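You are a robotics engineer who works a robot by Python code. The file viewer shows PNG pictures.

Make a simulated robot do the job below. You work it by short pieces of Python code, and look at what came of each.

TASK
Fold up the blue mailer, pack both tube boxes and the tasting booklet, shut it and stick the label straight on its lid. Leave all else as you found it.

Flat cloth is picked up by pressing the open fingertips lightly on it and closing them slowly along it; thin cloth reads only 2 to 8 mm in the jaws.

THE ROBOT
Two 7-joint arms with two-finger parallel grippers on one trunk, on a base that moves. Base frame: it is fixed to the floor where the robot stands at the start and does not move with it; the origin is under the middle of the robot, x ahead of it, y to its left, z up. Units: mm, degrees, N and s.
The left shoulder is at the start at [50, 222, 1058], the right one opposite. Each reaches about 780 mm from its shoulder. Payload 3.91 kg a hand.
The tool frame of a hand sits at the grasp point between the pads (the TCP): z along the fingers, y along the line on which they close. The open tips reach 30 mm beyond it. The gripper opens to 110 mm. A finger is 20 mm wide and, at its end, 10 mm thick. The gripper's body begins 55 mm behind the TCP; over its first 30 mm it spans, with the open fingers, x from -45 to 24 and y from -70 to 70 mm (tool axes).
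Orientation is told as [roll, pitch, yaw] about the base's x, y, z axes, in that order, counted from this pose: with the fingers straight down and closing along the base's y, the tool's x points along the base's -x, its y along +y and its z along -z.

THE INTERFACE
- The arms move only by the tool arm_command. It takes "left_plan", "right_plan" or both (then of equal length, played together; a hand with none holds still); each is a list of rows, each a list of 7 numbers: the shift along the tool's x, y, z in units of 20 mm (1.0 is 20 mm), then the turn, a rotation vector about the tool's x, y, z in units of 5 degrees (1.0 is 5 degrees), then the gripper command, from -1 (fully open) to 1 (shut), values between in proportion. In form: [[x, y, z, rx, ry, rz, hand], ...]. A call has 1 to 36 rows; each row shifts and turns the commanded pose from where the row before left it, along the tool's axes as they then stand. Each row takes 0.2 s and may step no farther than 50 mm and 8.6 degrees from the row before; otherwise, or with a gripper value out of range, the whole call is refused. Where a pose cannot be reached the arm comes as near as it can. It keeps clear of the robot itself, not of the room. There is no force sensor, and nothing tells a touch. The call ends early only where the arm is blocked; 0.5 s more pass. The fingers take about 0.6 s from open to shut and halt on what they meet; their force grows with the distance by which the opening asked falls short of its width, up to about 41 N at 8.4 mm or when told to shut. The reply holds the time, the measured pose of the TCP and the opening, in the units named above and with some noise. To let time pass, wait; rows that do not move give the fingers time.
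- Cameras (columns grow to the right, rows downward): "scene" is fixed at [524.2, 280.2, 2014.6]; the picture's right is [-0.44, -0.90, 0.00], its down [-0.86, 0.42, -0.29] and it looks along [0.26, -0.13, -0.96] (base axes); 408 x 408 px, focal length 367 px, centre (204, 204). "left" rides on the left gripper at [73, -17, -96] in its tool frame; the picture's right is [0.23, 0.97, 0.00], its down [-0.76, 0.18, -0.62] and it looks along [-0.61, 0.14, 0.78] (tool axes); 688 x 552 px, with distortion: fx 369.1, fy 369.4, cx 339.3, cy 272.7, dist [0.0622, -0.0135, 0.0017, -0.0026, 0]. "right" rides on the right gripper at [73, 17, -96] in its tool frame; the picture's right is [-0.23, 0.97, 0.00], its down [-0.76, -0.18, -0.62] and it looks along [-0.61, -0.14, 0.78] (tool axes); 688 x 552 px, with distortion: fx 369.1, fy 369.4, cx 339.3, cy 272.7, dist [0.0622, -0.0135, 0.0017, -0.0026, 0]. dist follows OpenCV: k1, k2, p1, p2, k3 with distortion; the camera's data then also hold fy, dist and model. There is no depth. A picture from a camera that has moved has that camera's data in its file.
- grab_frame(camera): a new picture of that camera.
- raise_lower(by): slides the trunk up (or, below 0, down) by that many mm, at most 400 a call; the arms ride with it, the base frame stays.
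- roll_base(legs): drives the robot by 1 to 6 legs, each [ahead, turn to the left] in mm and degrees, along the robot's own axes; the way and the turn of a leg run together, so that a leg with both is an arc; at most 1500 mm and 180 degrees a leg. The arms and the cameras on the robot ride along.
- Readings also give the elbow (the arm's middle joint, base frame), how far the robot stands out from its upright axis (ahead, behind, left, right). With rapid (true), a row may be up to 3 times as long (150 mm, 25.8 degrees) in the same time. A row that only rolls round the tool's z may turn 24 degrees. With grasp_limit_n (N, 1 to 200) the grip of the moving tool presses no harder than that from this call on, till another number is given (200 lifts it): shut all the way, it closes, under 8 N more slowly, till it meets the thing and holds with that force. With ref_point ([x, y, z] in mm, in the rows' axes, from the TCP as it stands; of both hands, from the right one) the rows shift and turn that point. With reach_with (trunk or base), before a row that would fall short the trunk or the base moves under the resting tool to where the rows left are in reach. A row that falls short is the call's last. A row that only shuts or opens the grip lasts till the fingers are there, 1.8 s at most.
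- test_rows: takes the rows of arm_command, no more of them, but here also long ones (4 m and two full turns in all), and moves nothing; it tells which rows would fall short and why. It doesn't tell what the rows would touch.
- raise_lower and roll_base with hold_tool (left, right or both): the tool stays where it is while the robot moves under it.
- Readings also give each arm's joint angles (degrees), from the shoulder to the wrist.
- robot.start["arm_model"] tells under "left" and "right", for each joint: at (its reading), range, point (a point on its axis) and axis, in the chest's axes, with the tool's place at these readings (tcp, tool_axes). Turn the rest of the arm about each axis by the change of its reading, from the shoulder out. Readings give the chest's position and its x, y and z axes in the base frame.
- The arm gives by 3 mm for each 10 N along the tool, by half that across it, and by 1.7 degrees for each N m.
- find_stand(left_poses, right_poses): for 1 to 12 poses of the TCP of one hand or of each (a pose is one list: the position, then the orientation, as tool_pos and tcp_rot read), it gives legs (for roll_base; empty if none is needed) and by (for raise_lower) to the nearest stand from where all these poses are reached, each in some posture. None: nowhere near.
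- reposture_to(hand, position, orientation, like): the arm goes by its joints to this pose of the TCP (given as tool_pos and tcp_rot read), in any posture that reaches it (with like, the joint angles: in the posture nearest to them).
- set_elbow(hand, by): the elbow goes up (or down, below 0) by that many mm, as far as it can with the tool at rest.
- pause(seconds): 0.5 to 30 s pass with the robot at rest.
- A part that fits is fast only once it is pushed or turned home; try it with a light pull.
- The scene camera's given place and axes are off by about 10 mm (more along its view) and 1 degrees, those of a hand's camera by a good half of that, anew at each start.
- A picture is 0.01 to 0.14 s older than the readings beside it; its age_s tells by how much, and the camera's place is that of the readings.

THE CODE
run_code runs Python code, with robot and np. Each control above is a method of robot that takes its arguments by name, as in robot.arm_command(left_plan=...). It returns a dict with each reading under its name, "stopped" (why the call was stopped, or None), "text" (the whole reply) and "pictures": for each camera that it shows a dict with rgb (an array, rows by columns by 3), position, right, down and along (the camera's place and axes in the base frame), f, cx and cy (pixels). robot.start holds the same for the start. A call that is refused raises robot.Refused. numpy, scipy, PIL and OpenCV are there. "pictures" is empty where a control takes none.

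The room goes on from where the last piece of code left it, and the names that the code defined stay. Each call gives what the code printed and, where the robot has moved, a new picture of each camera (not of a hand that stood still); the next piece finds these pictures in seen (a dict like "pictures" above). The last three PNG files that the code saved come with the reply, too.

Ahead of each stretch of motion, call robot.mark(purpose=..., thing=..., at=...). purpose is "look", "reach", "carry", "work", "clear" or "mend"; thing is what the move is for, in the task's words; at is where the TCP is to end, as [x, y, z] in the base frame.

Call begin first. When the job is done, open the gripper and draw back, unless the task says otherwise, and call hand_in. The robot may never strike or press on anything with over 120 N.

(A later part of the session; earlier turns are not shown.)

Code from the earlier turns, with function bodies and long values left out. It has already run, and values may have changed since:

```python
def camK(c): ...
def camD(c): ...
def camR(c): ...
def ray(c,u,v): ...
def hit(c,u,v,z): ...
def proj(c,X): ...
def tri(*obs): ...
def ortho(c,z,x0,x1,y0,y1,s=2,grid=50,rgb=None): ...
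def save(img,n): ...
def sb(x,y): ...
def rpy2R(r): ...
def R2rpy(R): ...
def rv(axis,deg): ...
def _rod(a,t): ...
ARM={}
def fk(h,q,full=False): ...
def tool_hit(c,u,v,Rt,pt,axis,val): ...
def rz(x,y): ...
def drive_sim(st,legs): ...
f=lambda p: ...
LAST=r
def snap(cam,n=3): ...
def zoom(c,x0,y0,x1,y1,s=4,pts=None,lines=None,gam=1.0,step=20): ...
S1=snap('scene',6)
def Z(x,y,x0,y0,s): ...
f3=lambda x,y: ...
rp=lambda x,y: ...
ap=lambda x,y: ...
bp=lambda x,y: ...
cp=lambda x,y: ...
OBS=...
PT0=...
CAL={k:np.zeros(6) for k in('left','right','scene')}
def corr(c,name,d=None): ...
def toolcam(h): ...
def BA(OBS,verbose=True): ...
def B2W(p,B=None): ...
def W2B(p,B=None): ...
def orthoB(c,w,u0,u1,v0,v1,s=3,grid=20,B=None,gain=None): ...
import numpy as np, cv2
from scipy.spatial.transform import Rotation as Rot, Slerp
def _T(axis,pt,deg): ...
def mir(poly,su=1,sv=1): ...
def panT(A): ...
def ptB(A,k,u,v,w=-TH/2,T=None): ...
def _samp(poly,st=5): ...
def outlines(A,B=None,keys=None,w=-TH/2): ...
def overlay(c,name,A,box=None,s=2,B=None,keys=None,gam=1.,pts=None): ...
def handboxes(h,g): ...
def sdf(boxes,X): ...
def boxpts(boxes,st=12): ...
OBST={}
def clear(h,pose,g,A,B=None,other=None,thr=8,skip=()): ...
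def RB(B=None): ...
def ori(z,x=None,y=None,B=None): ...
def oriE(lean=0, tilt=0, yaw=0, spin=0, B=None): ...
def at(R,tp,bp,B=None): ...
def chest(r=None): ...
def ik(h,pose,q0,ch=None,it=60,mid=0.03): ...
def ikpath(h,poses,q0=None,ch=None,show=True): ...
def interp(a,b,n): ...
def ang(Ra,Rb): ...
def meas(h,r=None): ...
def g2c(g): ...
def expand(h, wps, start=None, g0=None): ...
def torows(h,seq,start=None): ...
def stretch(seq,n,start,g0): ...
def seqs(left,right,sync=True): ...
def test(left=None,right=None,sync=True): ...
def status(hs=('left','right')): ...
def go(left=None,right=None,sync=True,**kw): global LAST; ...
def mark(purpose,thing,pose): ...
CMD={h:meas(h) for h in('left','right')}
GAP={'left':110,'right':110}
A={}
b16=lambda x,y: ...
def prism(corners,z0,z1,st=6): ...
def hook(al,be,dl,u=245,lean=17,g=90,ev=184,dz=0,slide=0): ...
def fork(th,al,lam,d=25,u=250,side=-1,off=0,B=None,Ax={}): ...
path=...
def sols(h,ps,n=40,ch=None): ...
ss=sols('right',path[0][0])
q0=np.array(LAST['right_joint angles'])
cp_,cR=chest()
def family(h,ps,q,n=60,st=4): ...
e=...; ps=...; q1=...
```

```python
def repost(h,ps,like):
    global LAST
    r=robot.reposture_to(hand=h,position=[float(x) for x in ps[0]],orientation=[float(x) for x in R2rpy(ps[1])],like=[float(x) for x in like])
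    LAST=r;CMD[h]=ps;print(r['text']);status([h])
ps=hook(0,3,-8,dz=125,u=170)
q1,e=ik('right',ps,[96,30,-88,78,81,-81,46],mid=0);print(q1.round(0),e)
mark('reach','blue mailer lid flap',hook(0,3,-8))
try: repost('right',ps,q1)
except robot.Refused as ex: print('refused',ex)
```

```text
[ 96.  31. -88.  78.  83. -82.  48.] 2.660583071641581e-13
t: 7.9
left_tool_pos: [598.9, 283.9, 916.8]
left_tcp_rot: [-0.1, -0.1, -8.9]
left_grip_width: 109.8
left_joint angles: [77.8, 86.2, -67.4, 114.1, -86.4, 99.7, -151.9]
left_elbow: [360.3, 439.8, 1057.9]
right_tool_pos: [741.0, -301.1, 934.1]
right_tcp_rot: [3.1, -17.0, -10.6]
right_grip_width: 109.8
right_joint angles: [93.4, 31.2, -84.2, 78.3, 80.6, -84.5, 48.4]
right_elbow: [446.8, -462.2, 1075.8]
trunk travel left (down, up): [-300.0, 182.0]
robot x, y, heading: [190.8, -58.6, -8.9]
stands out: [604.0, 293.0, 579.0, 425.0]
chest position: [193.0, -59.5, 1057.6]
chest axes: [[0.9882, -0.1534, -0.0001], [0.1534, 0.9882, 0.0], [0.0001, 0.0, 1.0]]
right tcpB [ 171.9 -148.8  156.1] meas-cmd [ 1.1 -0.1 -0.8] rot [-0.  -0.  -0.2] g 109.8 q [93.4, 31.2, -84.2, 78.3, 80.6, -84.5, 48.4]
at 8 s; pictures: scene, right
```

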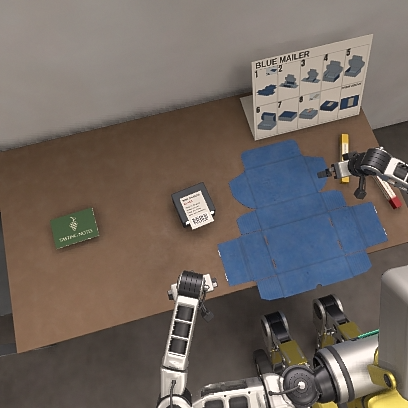

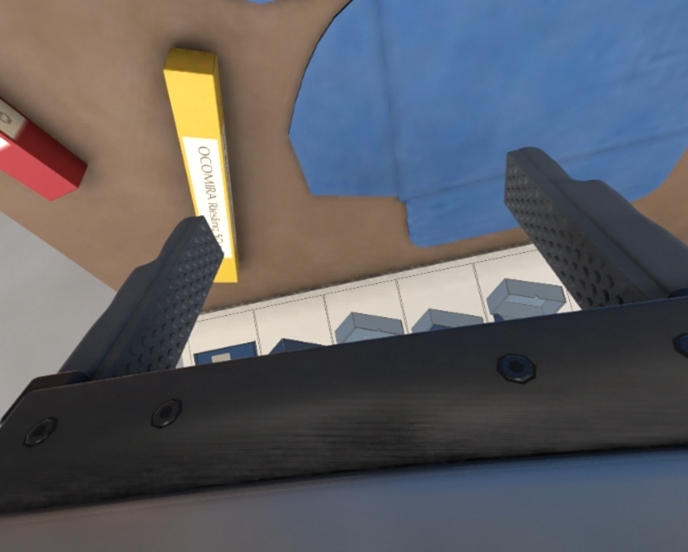

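```python
R2=snap('right');S2=snap('scene',5)
save(overlay(R2,'right',{},(0,0,688,380),2.4),'a.png')
save(orthoB(corr(R2,'right'),0,130,420,-360,130,3.5,20),'b.png')
print(np.abs(S2['rgb'][130:300,200:330].astype(int)-S1['rgb'][130:300,200:330]).max())
save(overlay(S2,'scene',A,(200,125,408,310),6),'c.png')
```

```text
106
at 8 s; pictures: a.png, b.png, c.png
```

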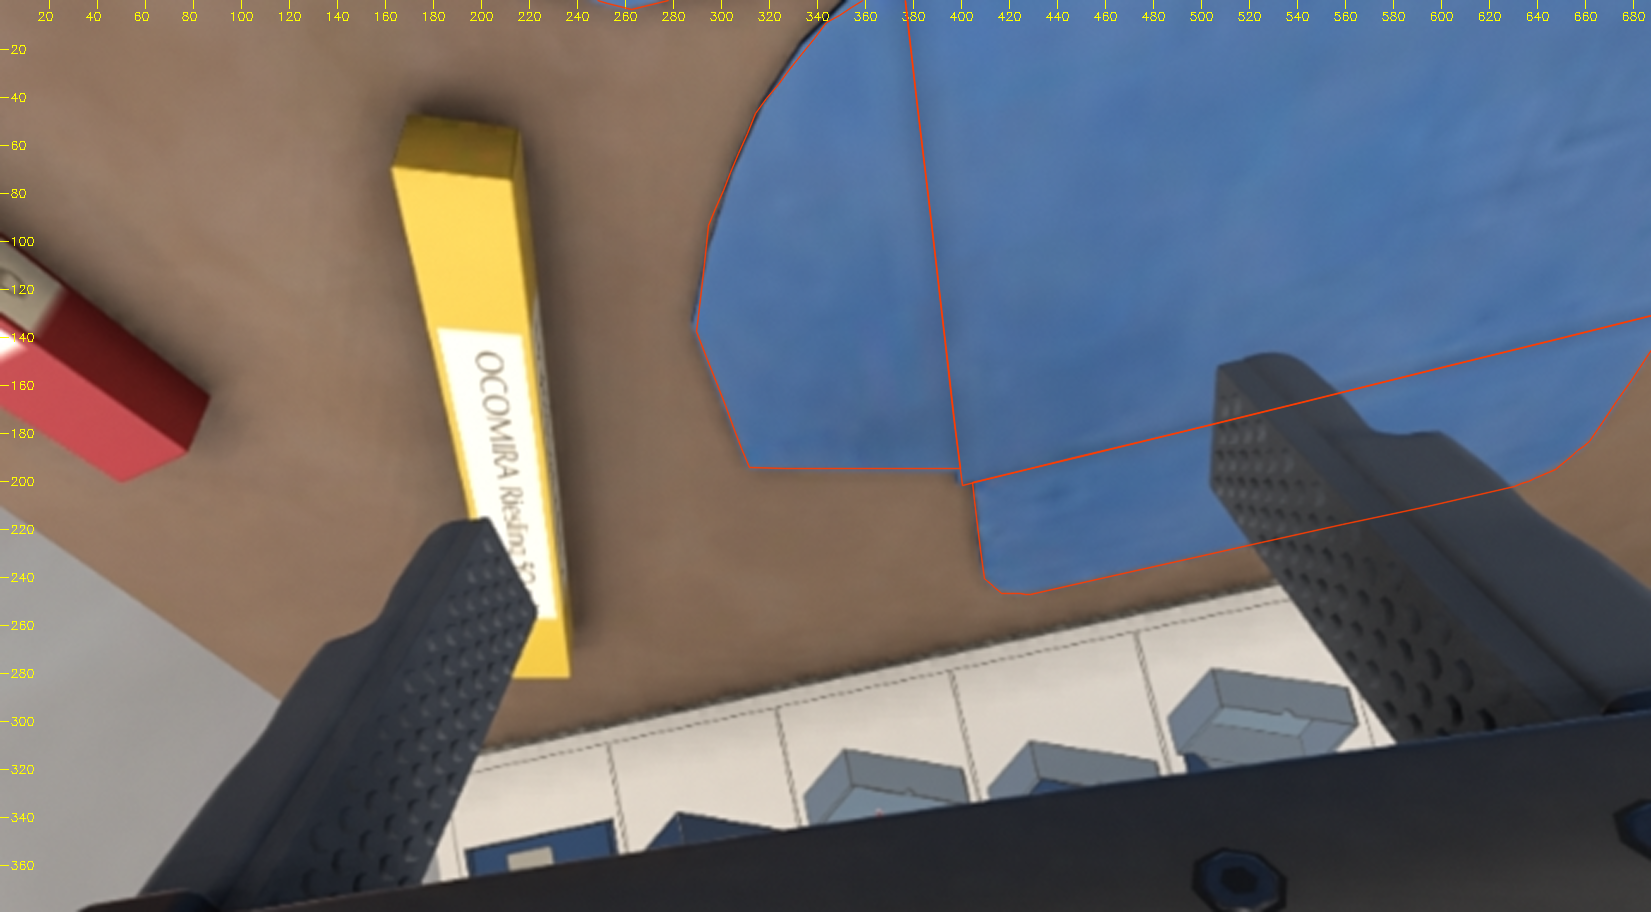

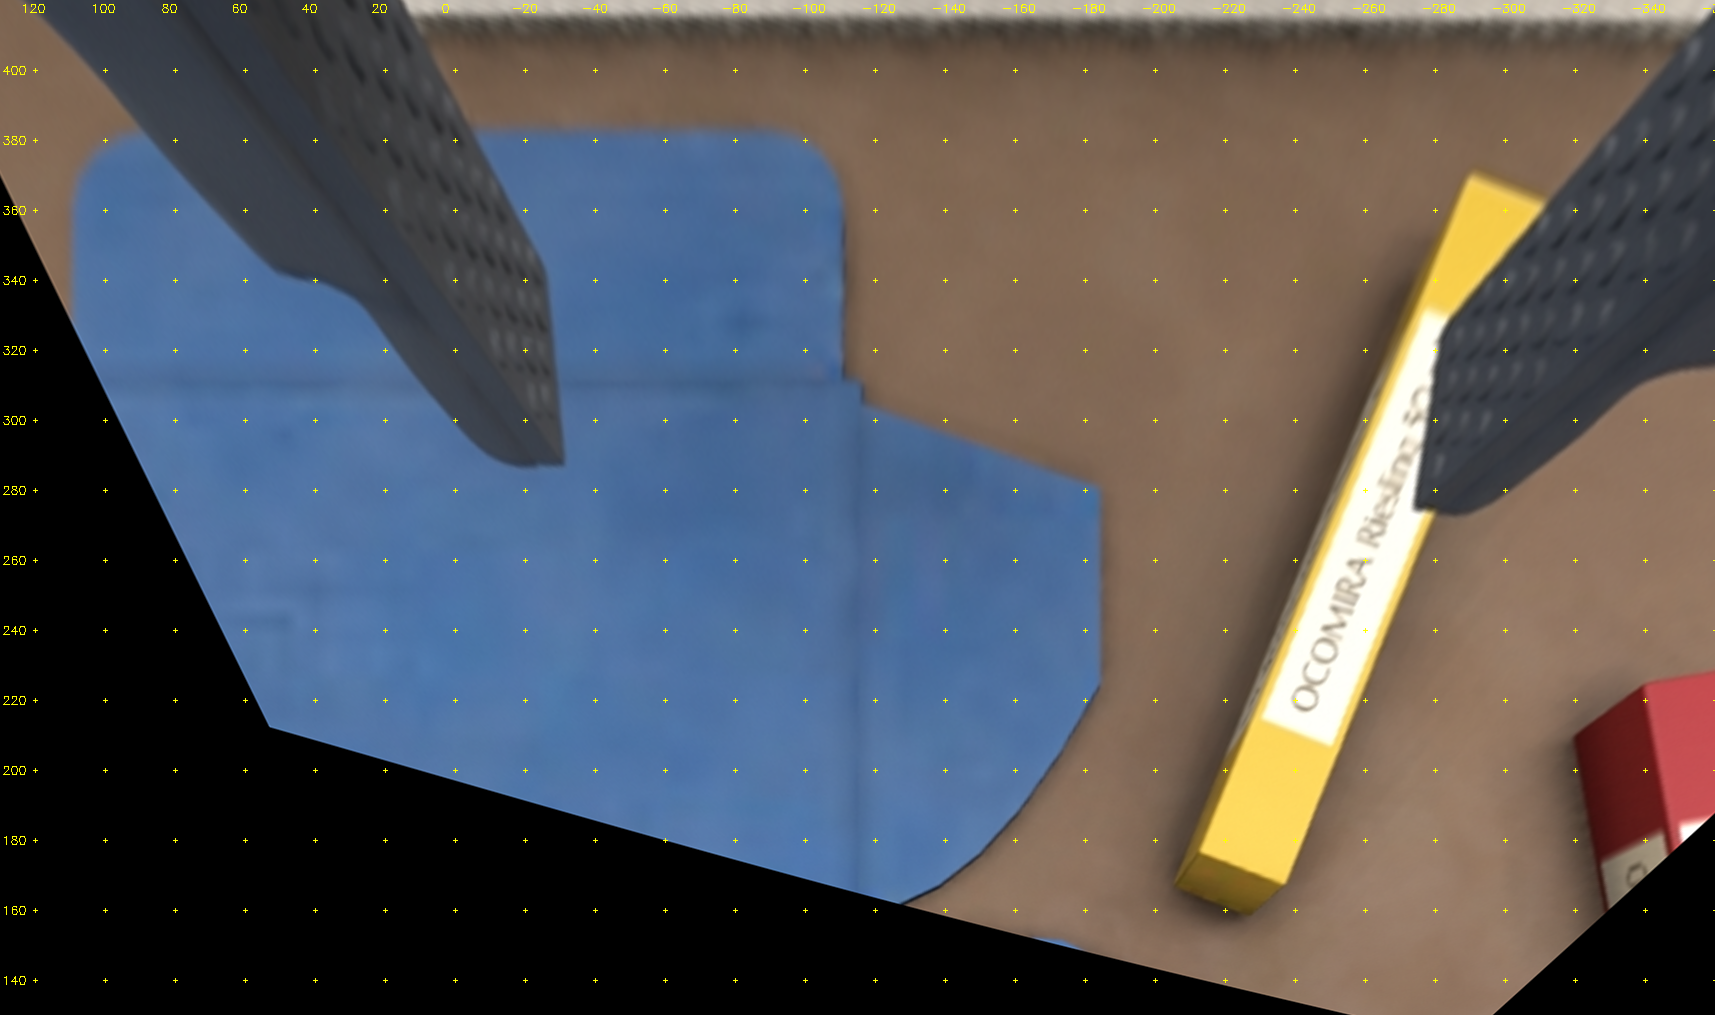

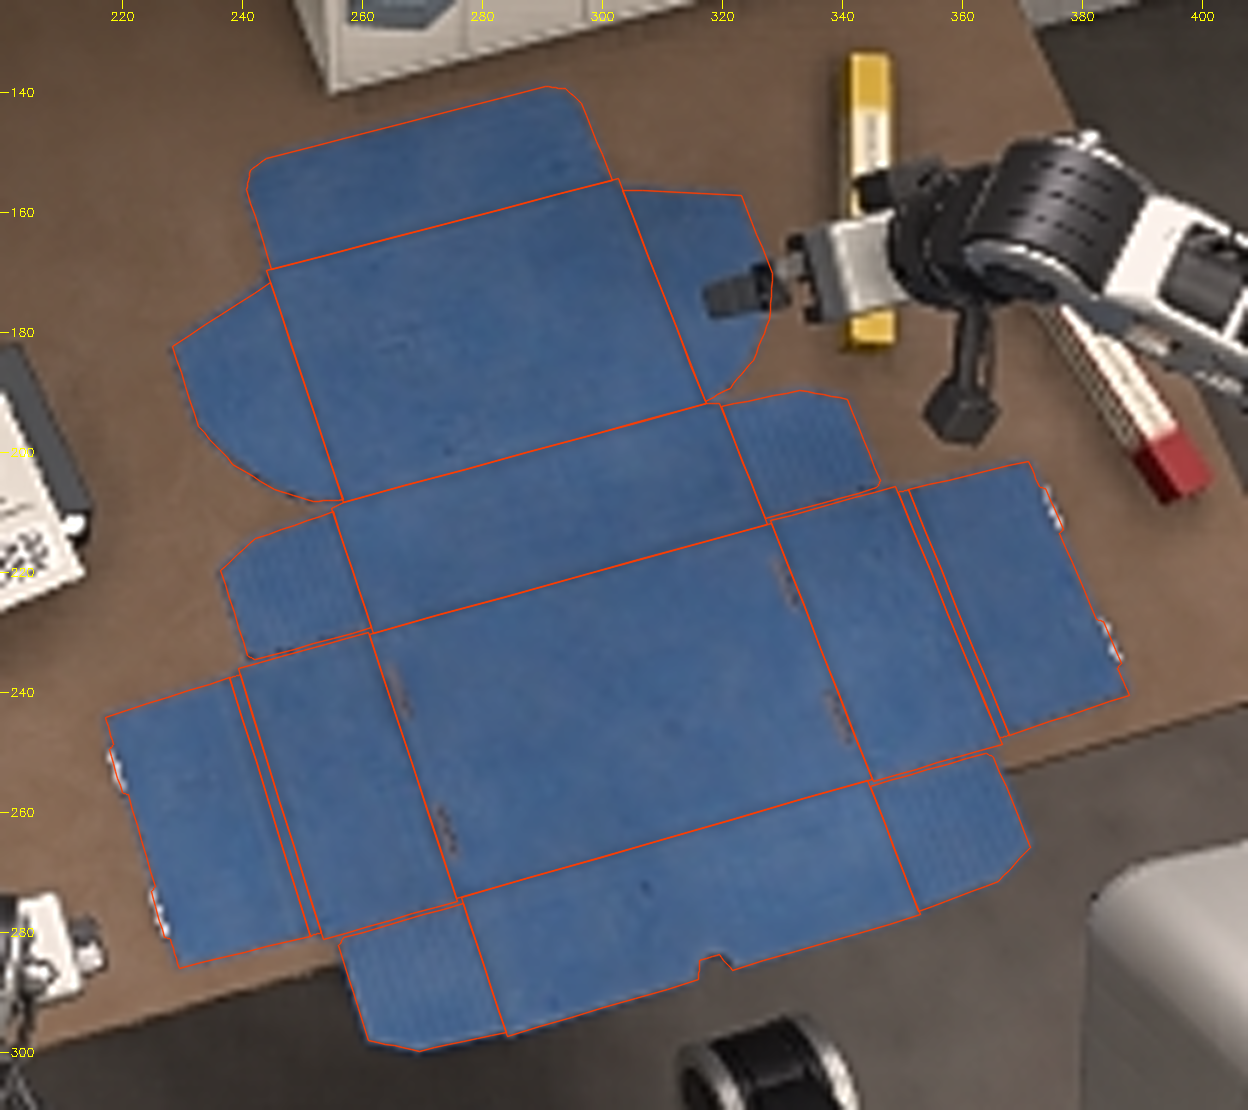

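```python
def curve(h,ctrl,end,g=None,sp=40,start=None,g0=None,da=8.,rfrac=1.0):
    # smooth Bezier from the commanded pose through control points (box frame) to the end pose; one waypoint per row
    a=CMD[h] if start is None else start;g0=GAP[h] if g0 is None else g0;g=g0 if g is None else g
    C=[a[0]]+[np.array(c,float) for c in ctrl]+[end[0]]
    t=np.linspace(0,1,200)[:,None];Pn=[np.tile(c,(200,1)) for c in C]
    while len(Pn)>1: Pn=[(1-t)*p+t*q for p,q in zip(Pn[:-1],Pn[1:])]
    Pn=Pn[0];s=np.r_[0,np.cumsum(np.linalg.norm(np.diff(Pn,axis=0),axis=1))]
    n=int(np.ceil(max(s[-1]/sp,ang(a[1],end[1])/da/rfrac,1)))
    S=Slerp([0,1],Rot.from_matrix([a[1],end[1]]));out=[]
    for f in np.arange(1,n+1)/n:
        p=np.array([np.interp(f*s[-1],s,Pn[:,k]) for k in range(3)]);fr=min(1,f/rfrac)
        out.append(((p,S(fr).as_matrix()),g0+(g-g0)*fr,-1))
    return out
def up(ps,d): return (ps[0]+np.array([0,0,d]),ps[1])
def sh(ps,d): return (ps[0]+RB()@np.array(d,float),ps[1])
def chk(h,wps,A,thr=8,other=None,every=1,skip=()):
    seq=expand(h,wps)
    for i,(ps,g) in enumerate(seq):
        if i%every==0 or i==len(seq)-1:
            c=clear(h,ps,g,A,thr=thr,other=other,skip=skip)
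            if c: print(' ',h,i,c)
HL0=at(oriE(lean=45),(10,0,30),(-22,15,0))
l=curve('left',[up(HL0,110)[0]],up(HL0,8),100)
HK0=hook(0,3,-7,ev=184.5)
r_=curve('right',[up(HK0,60)[0]],up(HK0,8),90,sp=25)
chk('left',l,{},thr=15);chk('right',r_,{},thr=15);test(l,r_)
mark('reach','blue mailer',HK0)
go(l,r_)
```

```text
left 10 {'f+:base': 8.2, 'f+:table': 10.0, 'f-:base': 8.2, 'f-:table': 10.0}
  right 5 {'f+:lid': 10.8, 'f+:table': 12.7, 'f-:Dr': 9.3, 'f-:table': 7.5}
11 rows: every row is in reach
left joints allow a turn about the tool's z of: [150.0, -250.0]
right joints allow a turn about the tool's z of: [140.0, -200.0]
t 11.1 rows 11
left tcpB [-34.8  15.1  37.5] meas-cmd [1.3 0.1 1.2] rot [0.1 0.1 0.3] g 99.9 q [85.5, 13.0, -110.8, 125.8, -146.7, 96.5, -61.4]
right tcpB [ 245.9 -147.7   40.6] meas-cmd [0.1 0.5 0.7] rot [ 0.1 -0.   0.1] g 90.1 q [82.1, 16.9, -85.7, 46.8, 76.8, -70.0, 32.1]
at 11 s; pictures: scene, right, left
```

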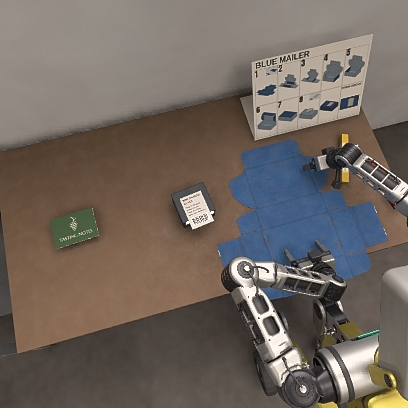

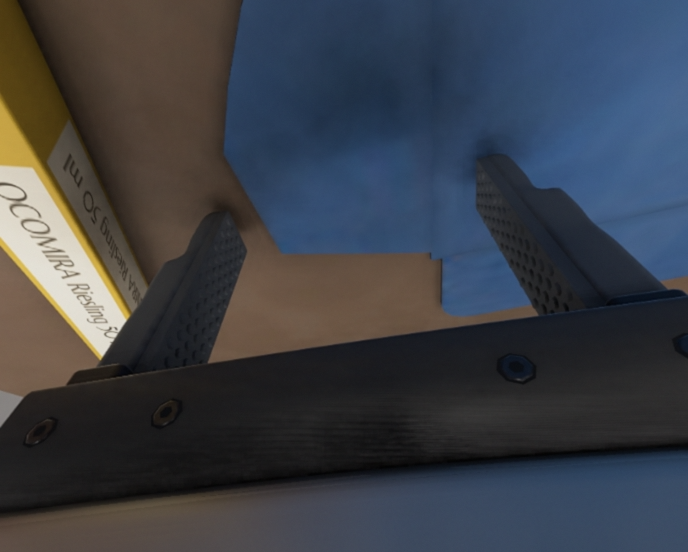

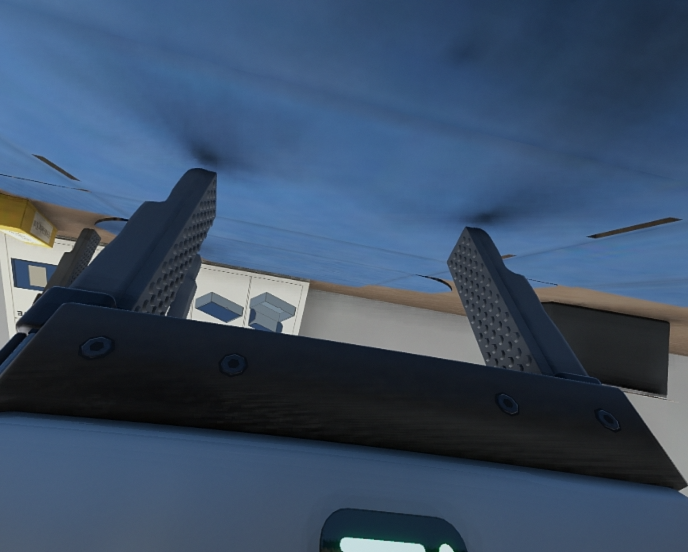

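```python
R3=snap('right');L3=snap('left')
save(overlay(R3,'right',{},(150,0,560,340),4,gam=.7),'a.png')
save(overlay(L3,'left',{},(0,100,688,340),2.5,gam=.7,pts=B2W([[su*a,sv*b,0] for su in(1,-1) for sv in (1,-1) for a in(25.6,58.4) for b in(116.7,121)])),'b.png')
cr=corr(R3,'right')
print(tri((cr,281,254),(corr(R2,'right'),312,194.3)))
```

```text
(array([ 840.14822518, -351.74910599,  781.5363681 ]), [np.float64(0.6880225449029973), np.float64(0.6880225449028099)])
at 11 s; pictures: a.png, b.png
```

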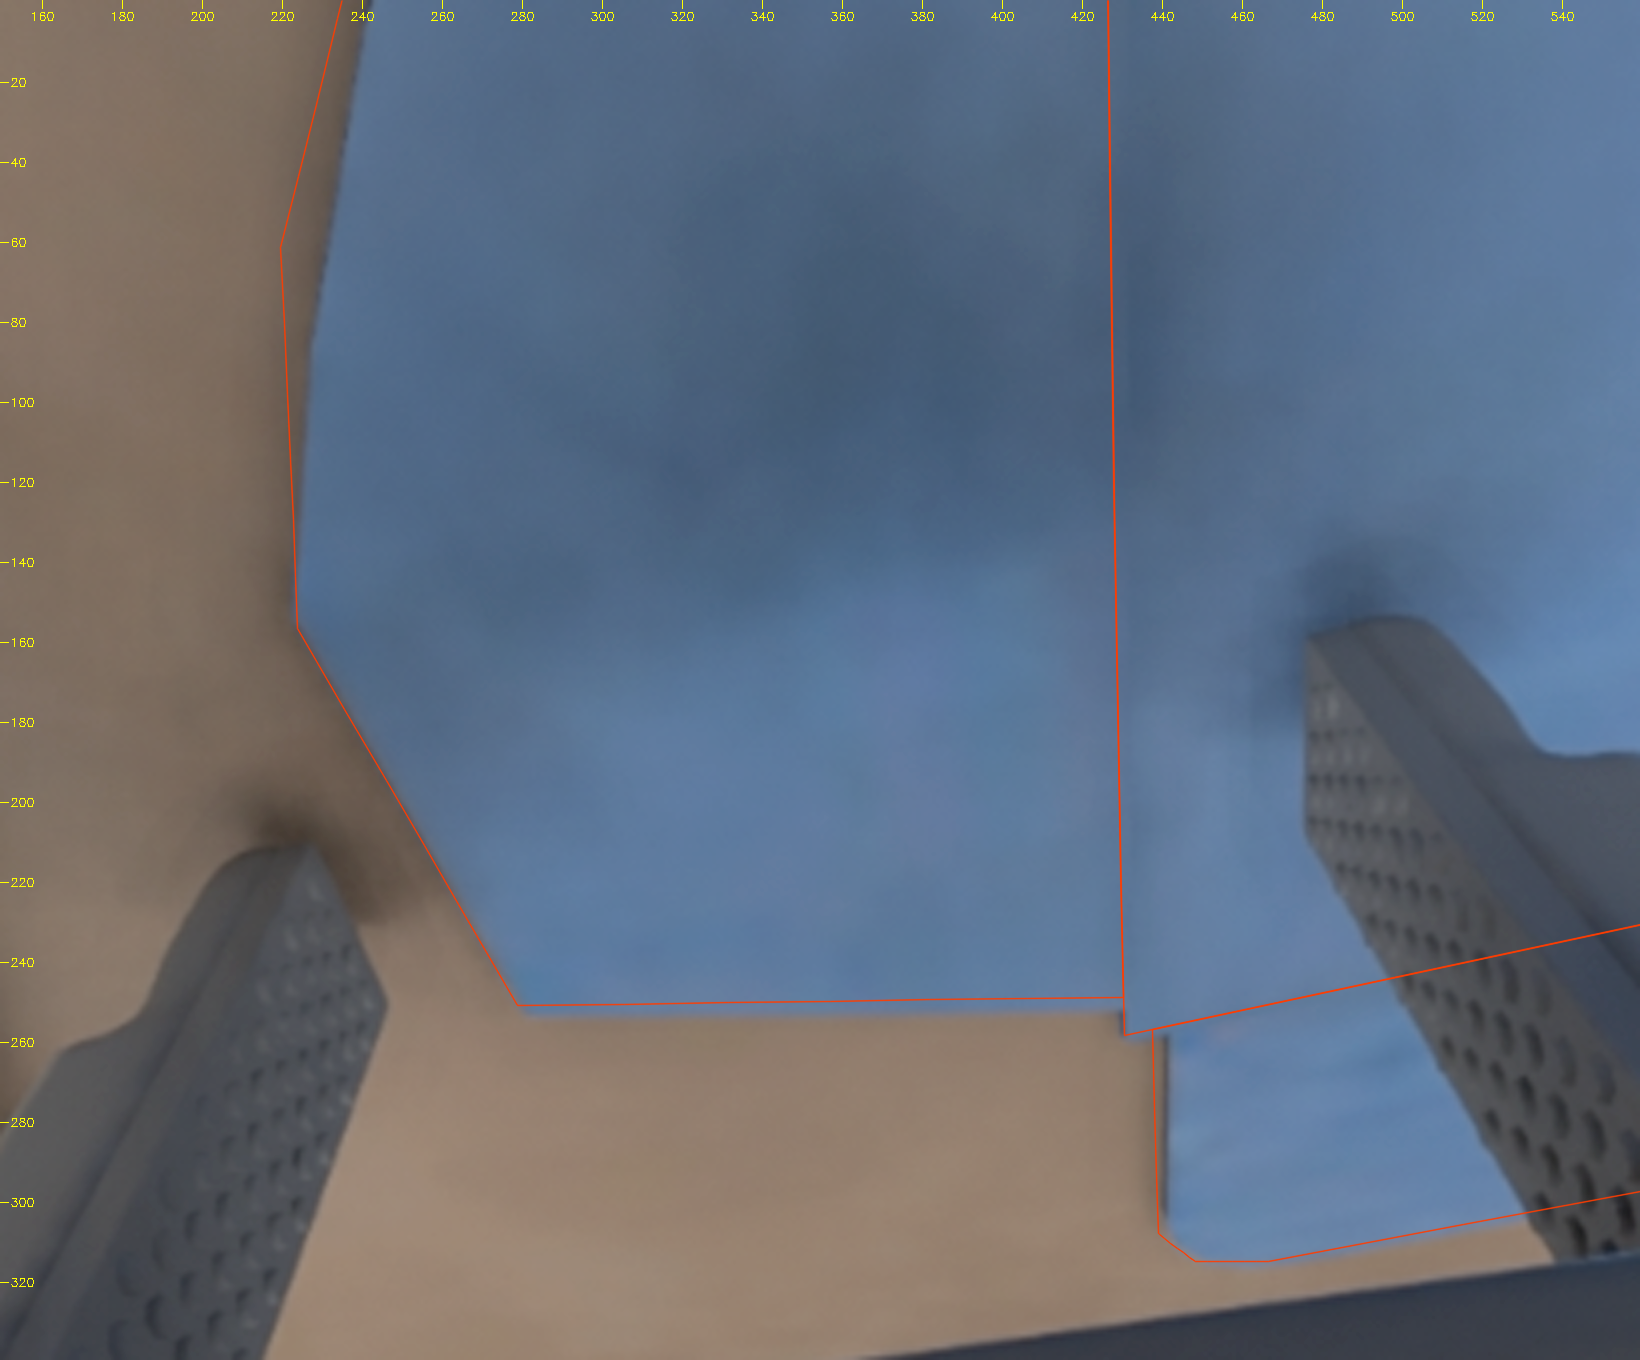

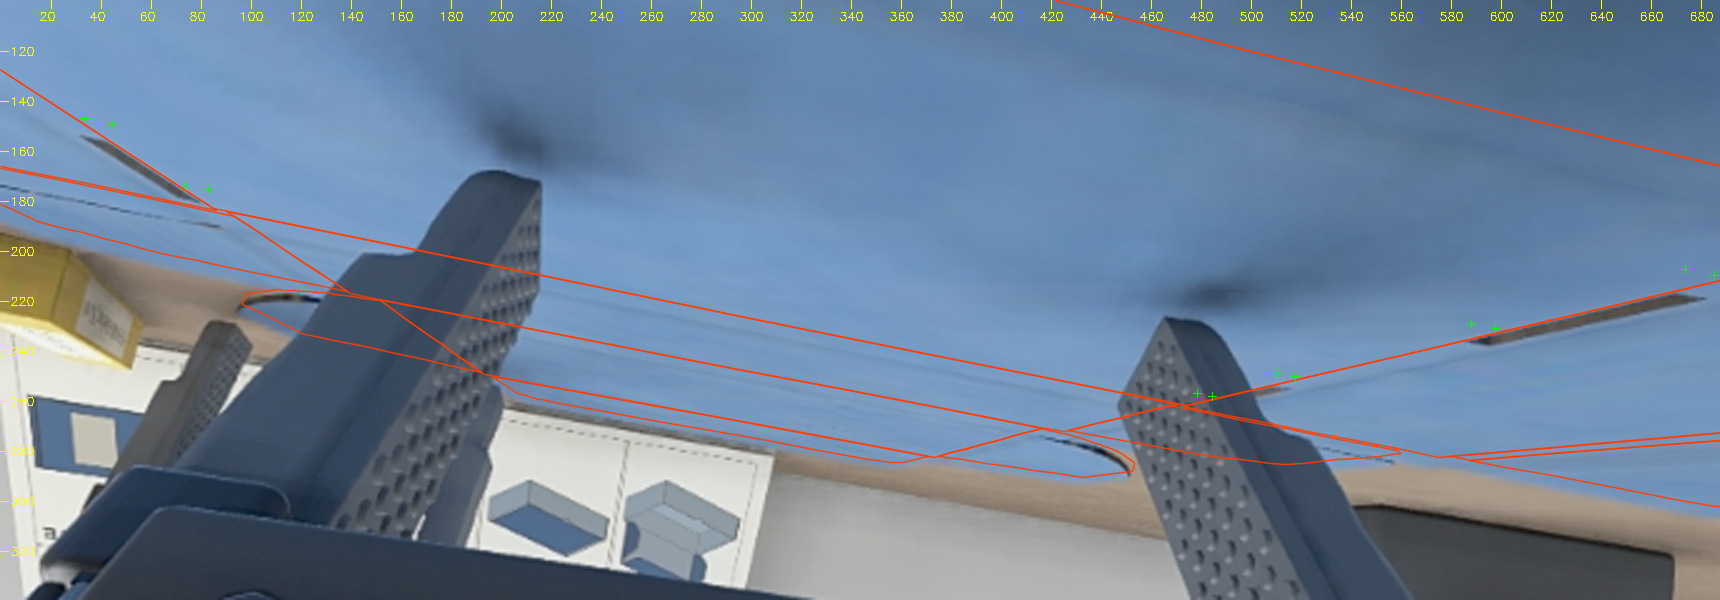

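```python
save(np.vstack([zoom(L3,10,135,150,235,10,step=10,gam=.8),zoom(L3,548,195,688,295,10,step=10,gam=.8)]),'a.png')
```

```text
at 11 s; pictures: a.png
```

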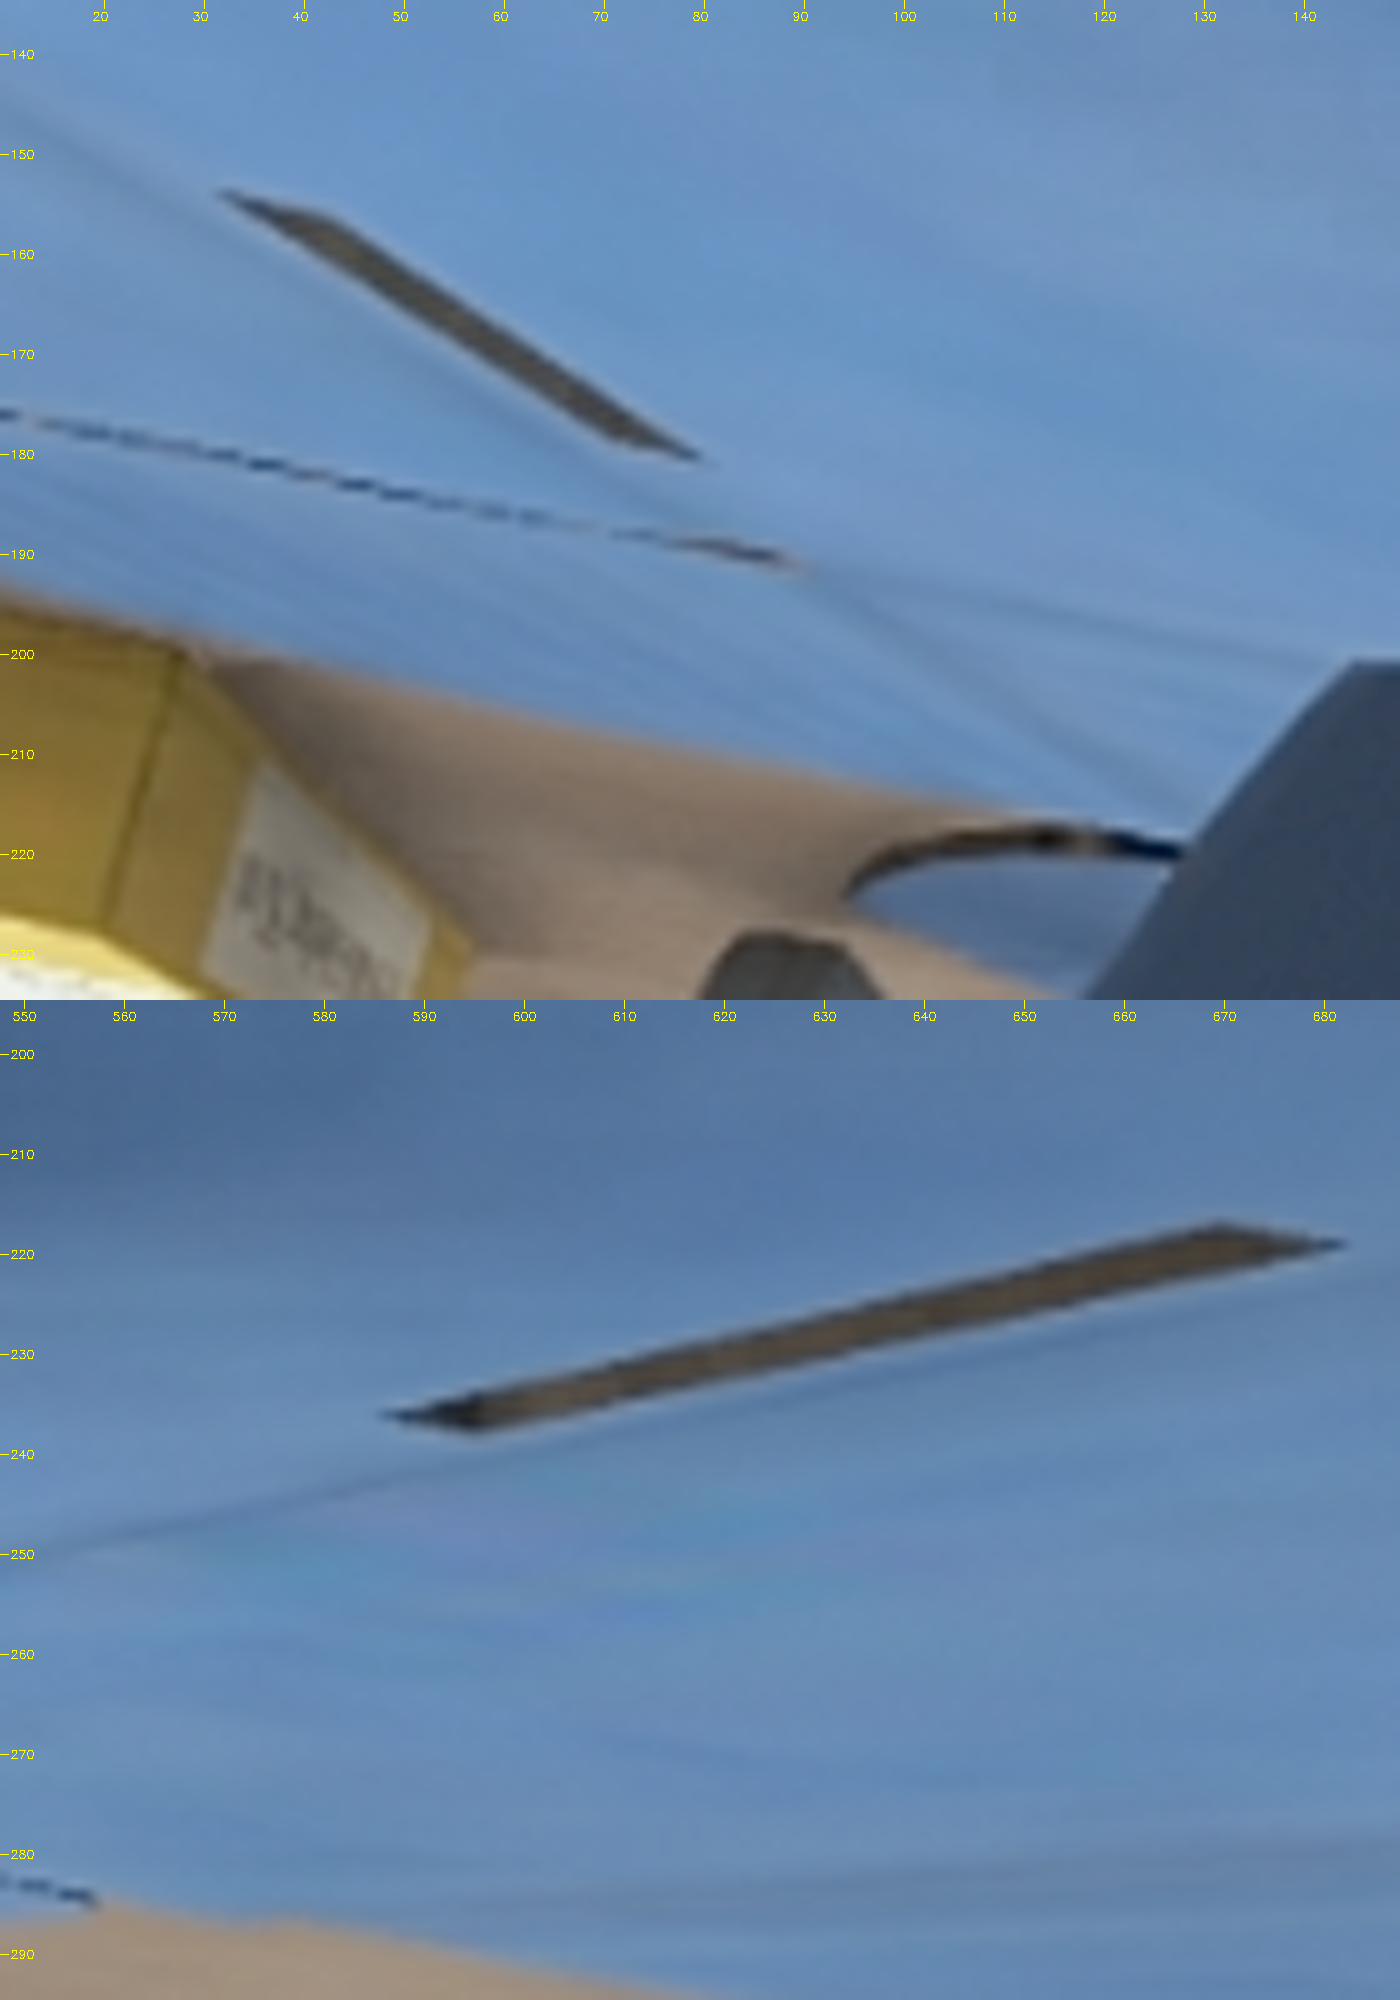

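```python
save(np.vstack([zoom(R2,280,170,430,260,9,step=10),zoom(R3,270,230,460,270,9,step=10)[:, :1350]]),'a.png')
PT0.update(DR=(305,116),LK=(311,116))
OBS2=OBS+[('left',L3,[('SIO',1,-1,(30.3,153.3)),('SII',1,-1,(42,155.6)),('SOI',1,-1,(81,180.8)),('SOO',1,-1,(70.8,178.9)),('NA',1,-1,(89.5,191)),
   ('SOO',-1,1,(683.5,219)),('SOI',-1,1,(670,216.5)),('SII',-1,1,(584.5,236.2)),('SIO',-1,1,(595.5,238))]),
  ('right',R2,[('DF',1,-1,(312,194.5)),('DR',1,-1,(398.5,196.3))]),('right',R3,[('DF',1,-1,(281,253.5)),('DR',1,-1,(430,252))])]
cal,bx,tw,PT,e=BA(OBS2)
print({k:v.round(2) for k,v in cal.items()},bx,tw);print({k:v.round(1) for k,v in PT.items()});print(e.round(2))
```

```text
right [0.5 0.1 0.7 0.7 0.4 0.4 0.3 0.2 0.3 0.3 0.2 0.7 0.2]
right [0.3 0.4 0.  0.3 0.1 0.3 0.4 0.3 0.4 0.4 0.2 1. ]
left [0.6 0.3 0.  0.1]
scene [0.2 0.2 0.4 0.3 0.1 0.4 0.5 0.2 0.2 0.3 0.2 0.3 0.2 0.2 0.3 0.1 0.1 0.1
 0.2 0.1]
left [0.3 0.1 0.2 0.3 0.4 0.3 0.2 0.5 0.1]
right [0.3 0.2]
right [0.2 0.2]
tips right [[-0.1, 0.3], [-0.3, -0.8], [-0.5, -0.1], [1.0, 0.2]]
tips left [[-0.0, 0.4], [0.1, -0.3], [0.1, -0.4], [-0.3, 0.9]]
Traceback (most recent call last):
  File "code20", line 7, in <module>
    cal,bx,tw,PT,e=BA(OBS2)
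                   ~~^^^^^^
  File "code7", line 55, in BA
    cov=np.linalg.inv(s.jac.T@s.jac);print('sd box',np.sqrt(np.diag(cov))[18:22].round(2))
numpy.linalg.LinAlgError: Singular matrix
at 11 s; pictures: a.png
```

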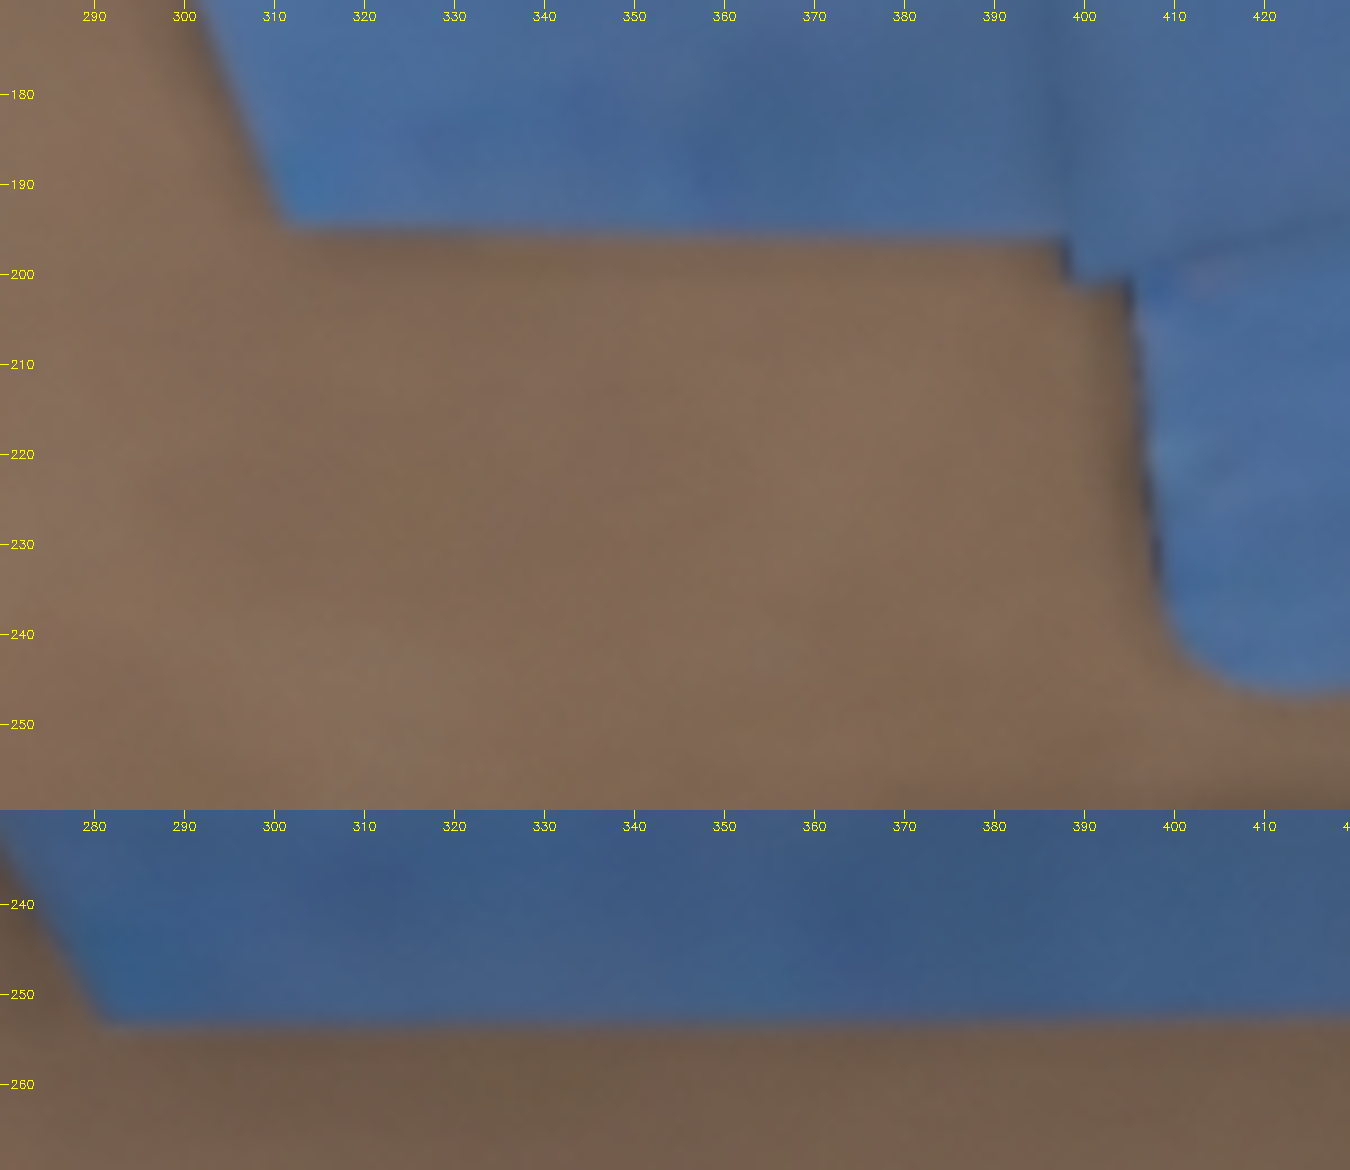

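```python
del PT0['LK']
cal,bx,tw,PT,e=BA(OBS2,False)
print({k:v.round(2) for k,v in cal.items()},bx,tw);print({k:v.round(1) for k,v in PT.items()});print(e.round(2))
```

```text
sd box [0.6  0.5  0.78 0.08]
{'left': array([-0.64,  0.74, -6.09, -0.06, -0.12, -0.11]), 'right': array([-4.33,  3.89,  6.67,  0.01, -0.09, -0.46]), 'scene': array([ -3.36,   0.62, -18.42,  -0.21,  -0.23,  -0.78])} [ 595.77237    -126.03329814  780.04003649   -9.44074487] [ 9.38188707 29.80590279]
{'IW': array([ 73.4, 286.6]), 'ST': array([ 80.3, 204.5]), 'TO': array([ 54.2, 288.4]), 'TI': array([ 29.4, 288.3]), 'SOO': array([ 58.4, 121.4]), 'SOI': array([ 58.2, 116.7]), 'SII': array([ 25.3, 116.6]), 'SIO': array([ 25.5, 121.2]), 'NA': array([ 81. , 123.1]), 'ET': array([139.1, 197.2]), 'EC': array([152. , 171.8]), 'FW': array([157.4, 122.8]), 'DF': array([280.6, 183.2]), 'LC': array([308.7, 112.5]), 'LH': array([159.1, 117.4]), 'DR': array([304.6, 115.6])}
[[ 0.13  0.28 -0.04 -0.03 -0.03  0.01]
 [-0.04 -0.01 -0.25  0.02  0.02 -0.  ]
 [-0.46  0.14 -0.16 -0.   -0.05 -0.04]
 [-0.    0.   -0.   -0.   -0.   -0.  ]
 [ 0.6  -0.92 -0.06  0.05  0.05  0.02]
 [ 0.1   0.06  0.04 -0.01  0.02 -0.01]
 [-0.17  0.13 -0.05 -0.01 -0.01  0.01]]
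at 11 s; pictures: none, as the robot has not moved
```

```python
CAL.update({k:v.copy() for k,v in cal.items()});BOX=bx.copy();BOX0=BOX.copy();ZT=BOX[2]-2
for k in OBST: OBST[k][:,2]+=2
HL=at(oriE(lean=45),(10,0,30),(-22,15,-4.5))
EV=183.8
mark('work','blue mailer lid flap',hook(0,3,6,ev=EV))
go(left=[(HL,100,-2),(HL,100,-1)],right=[(hook(0,3,-6,ev=EV,dz=-1.7),90,-2),(hook(0,3,-2,ev=EV,dz=-1.7),90,-1)])
```

```text
left joints allow a turn about the tool's z of: [150.0, -250.0]
right joints allow a turn about the tool's z of: [140.0, -200.0]
t 11.9 rows 3
left tcpB [-35.2  14.4  31. ] meas-cmd [ 0.9 -0.6  7.2] rot [-0.1 -0.9  0.3] g 99.9 q [84.8, 12.5, -111.8, 125.3, -148.4, 96.6, -60.7]
right tcpB [ 245.7 -147.1   34.4] meas-cmd [-0.1 -4.5  4.1] rot [-0.5 -0.3 -0.1] g 90.4 q [81.6, 16.0, -85.9, 45.7, 76.0, -69.6, 32.2]
at 12 s; pictures: scene, right, left
```

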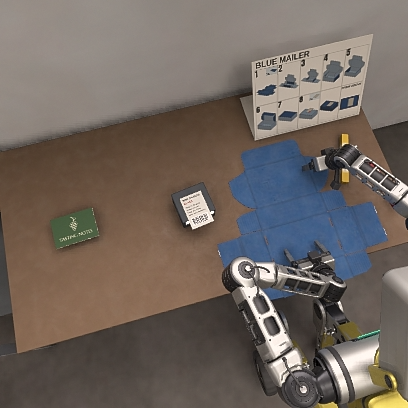

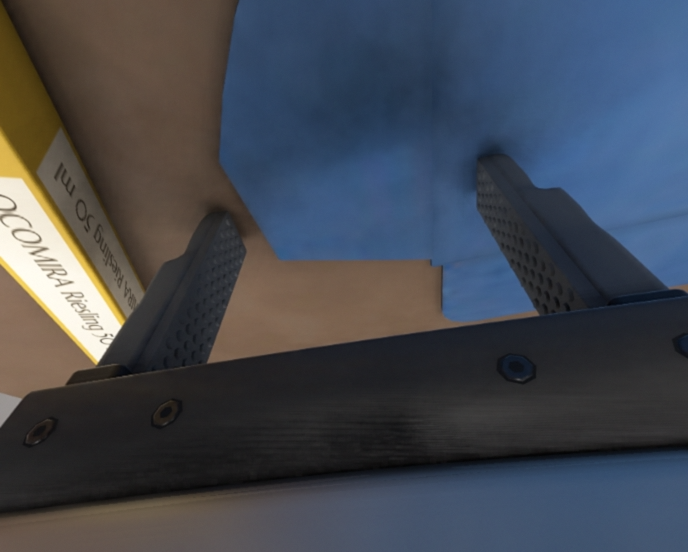

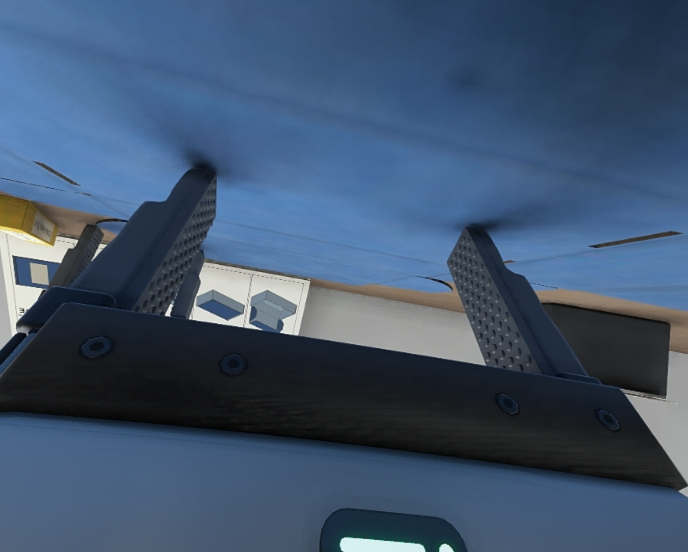

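```python
R4=snap('right');L4=snap('left')
pts=B2W([[su*a,sv*b,0] for su in(1,-1) for sv in (1,-1) for a in(25.4,58.3) for b in(116.7,121.3)])
def tippts(h,ps=None,g=None):
    p,R=meas(h) if ps is None else ps;g=LAST[h+'_grip_width'] if g is None else g
    return np.array([[sx*9.4,sy*g/2,29.8] for sx in(1,-1) for sy in(1,-1)])@R.T+p
print(W2B(tippts('left')).round(1),W2B(tippts('right')).round(1))
a=overlay(L4,'left',{},(10,135,250,235),7,gam=.7,pts=np.vstack([pts,tippts('left')]),keys=['EBr']);b=overlay(L4,'left',{},(448,195,688,295),7,gam=.7,pts=np.vstack([pts,tippts('left')]),keys=['EBl'])
save(np.vstack([a,b]),'a.png')
save(overlay(R4,'right',{},(170,120,520,290),5,gam=.7,pts=tippts('right')),'b.png')
```

```text
[[-20.6  64.3   3.4]
 [-20.1 -35.6   3.5]
 [ -7.5  64.4  16.9]
 [ -7.  -35.5  17. ]] [[ 245.6 -100.5    5.1]
 [ 245.5 -190.9    1.2]
 [ 263.6 -100.8   10.7]
 [ 263.5 -191.1    6.8]]
at 12 s; pictures: a.png, b.png
```

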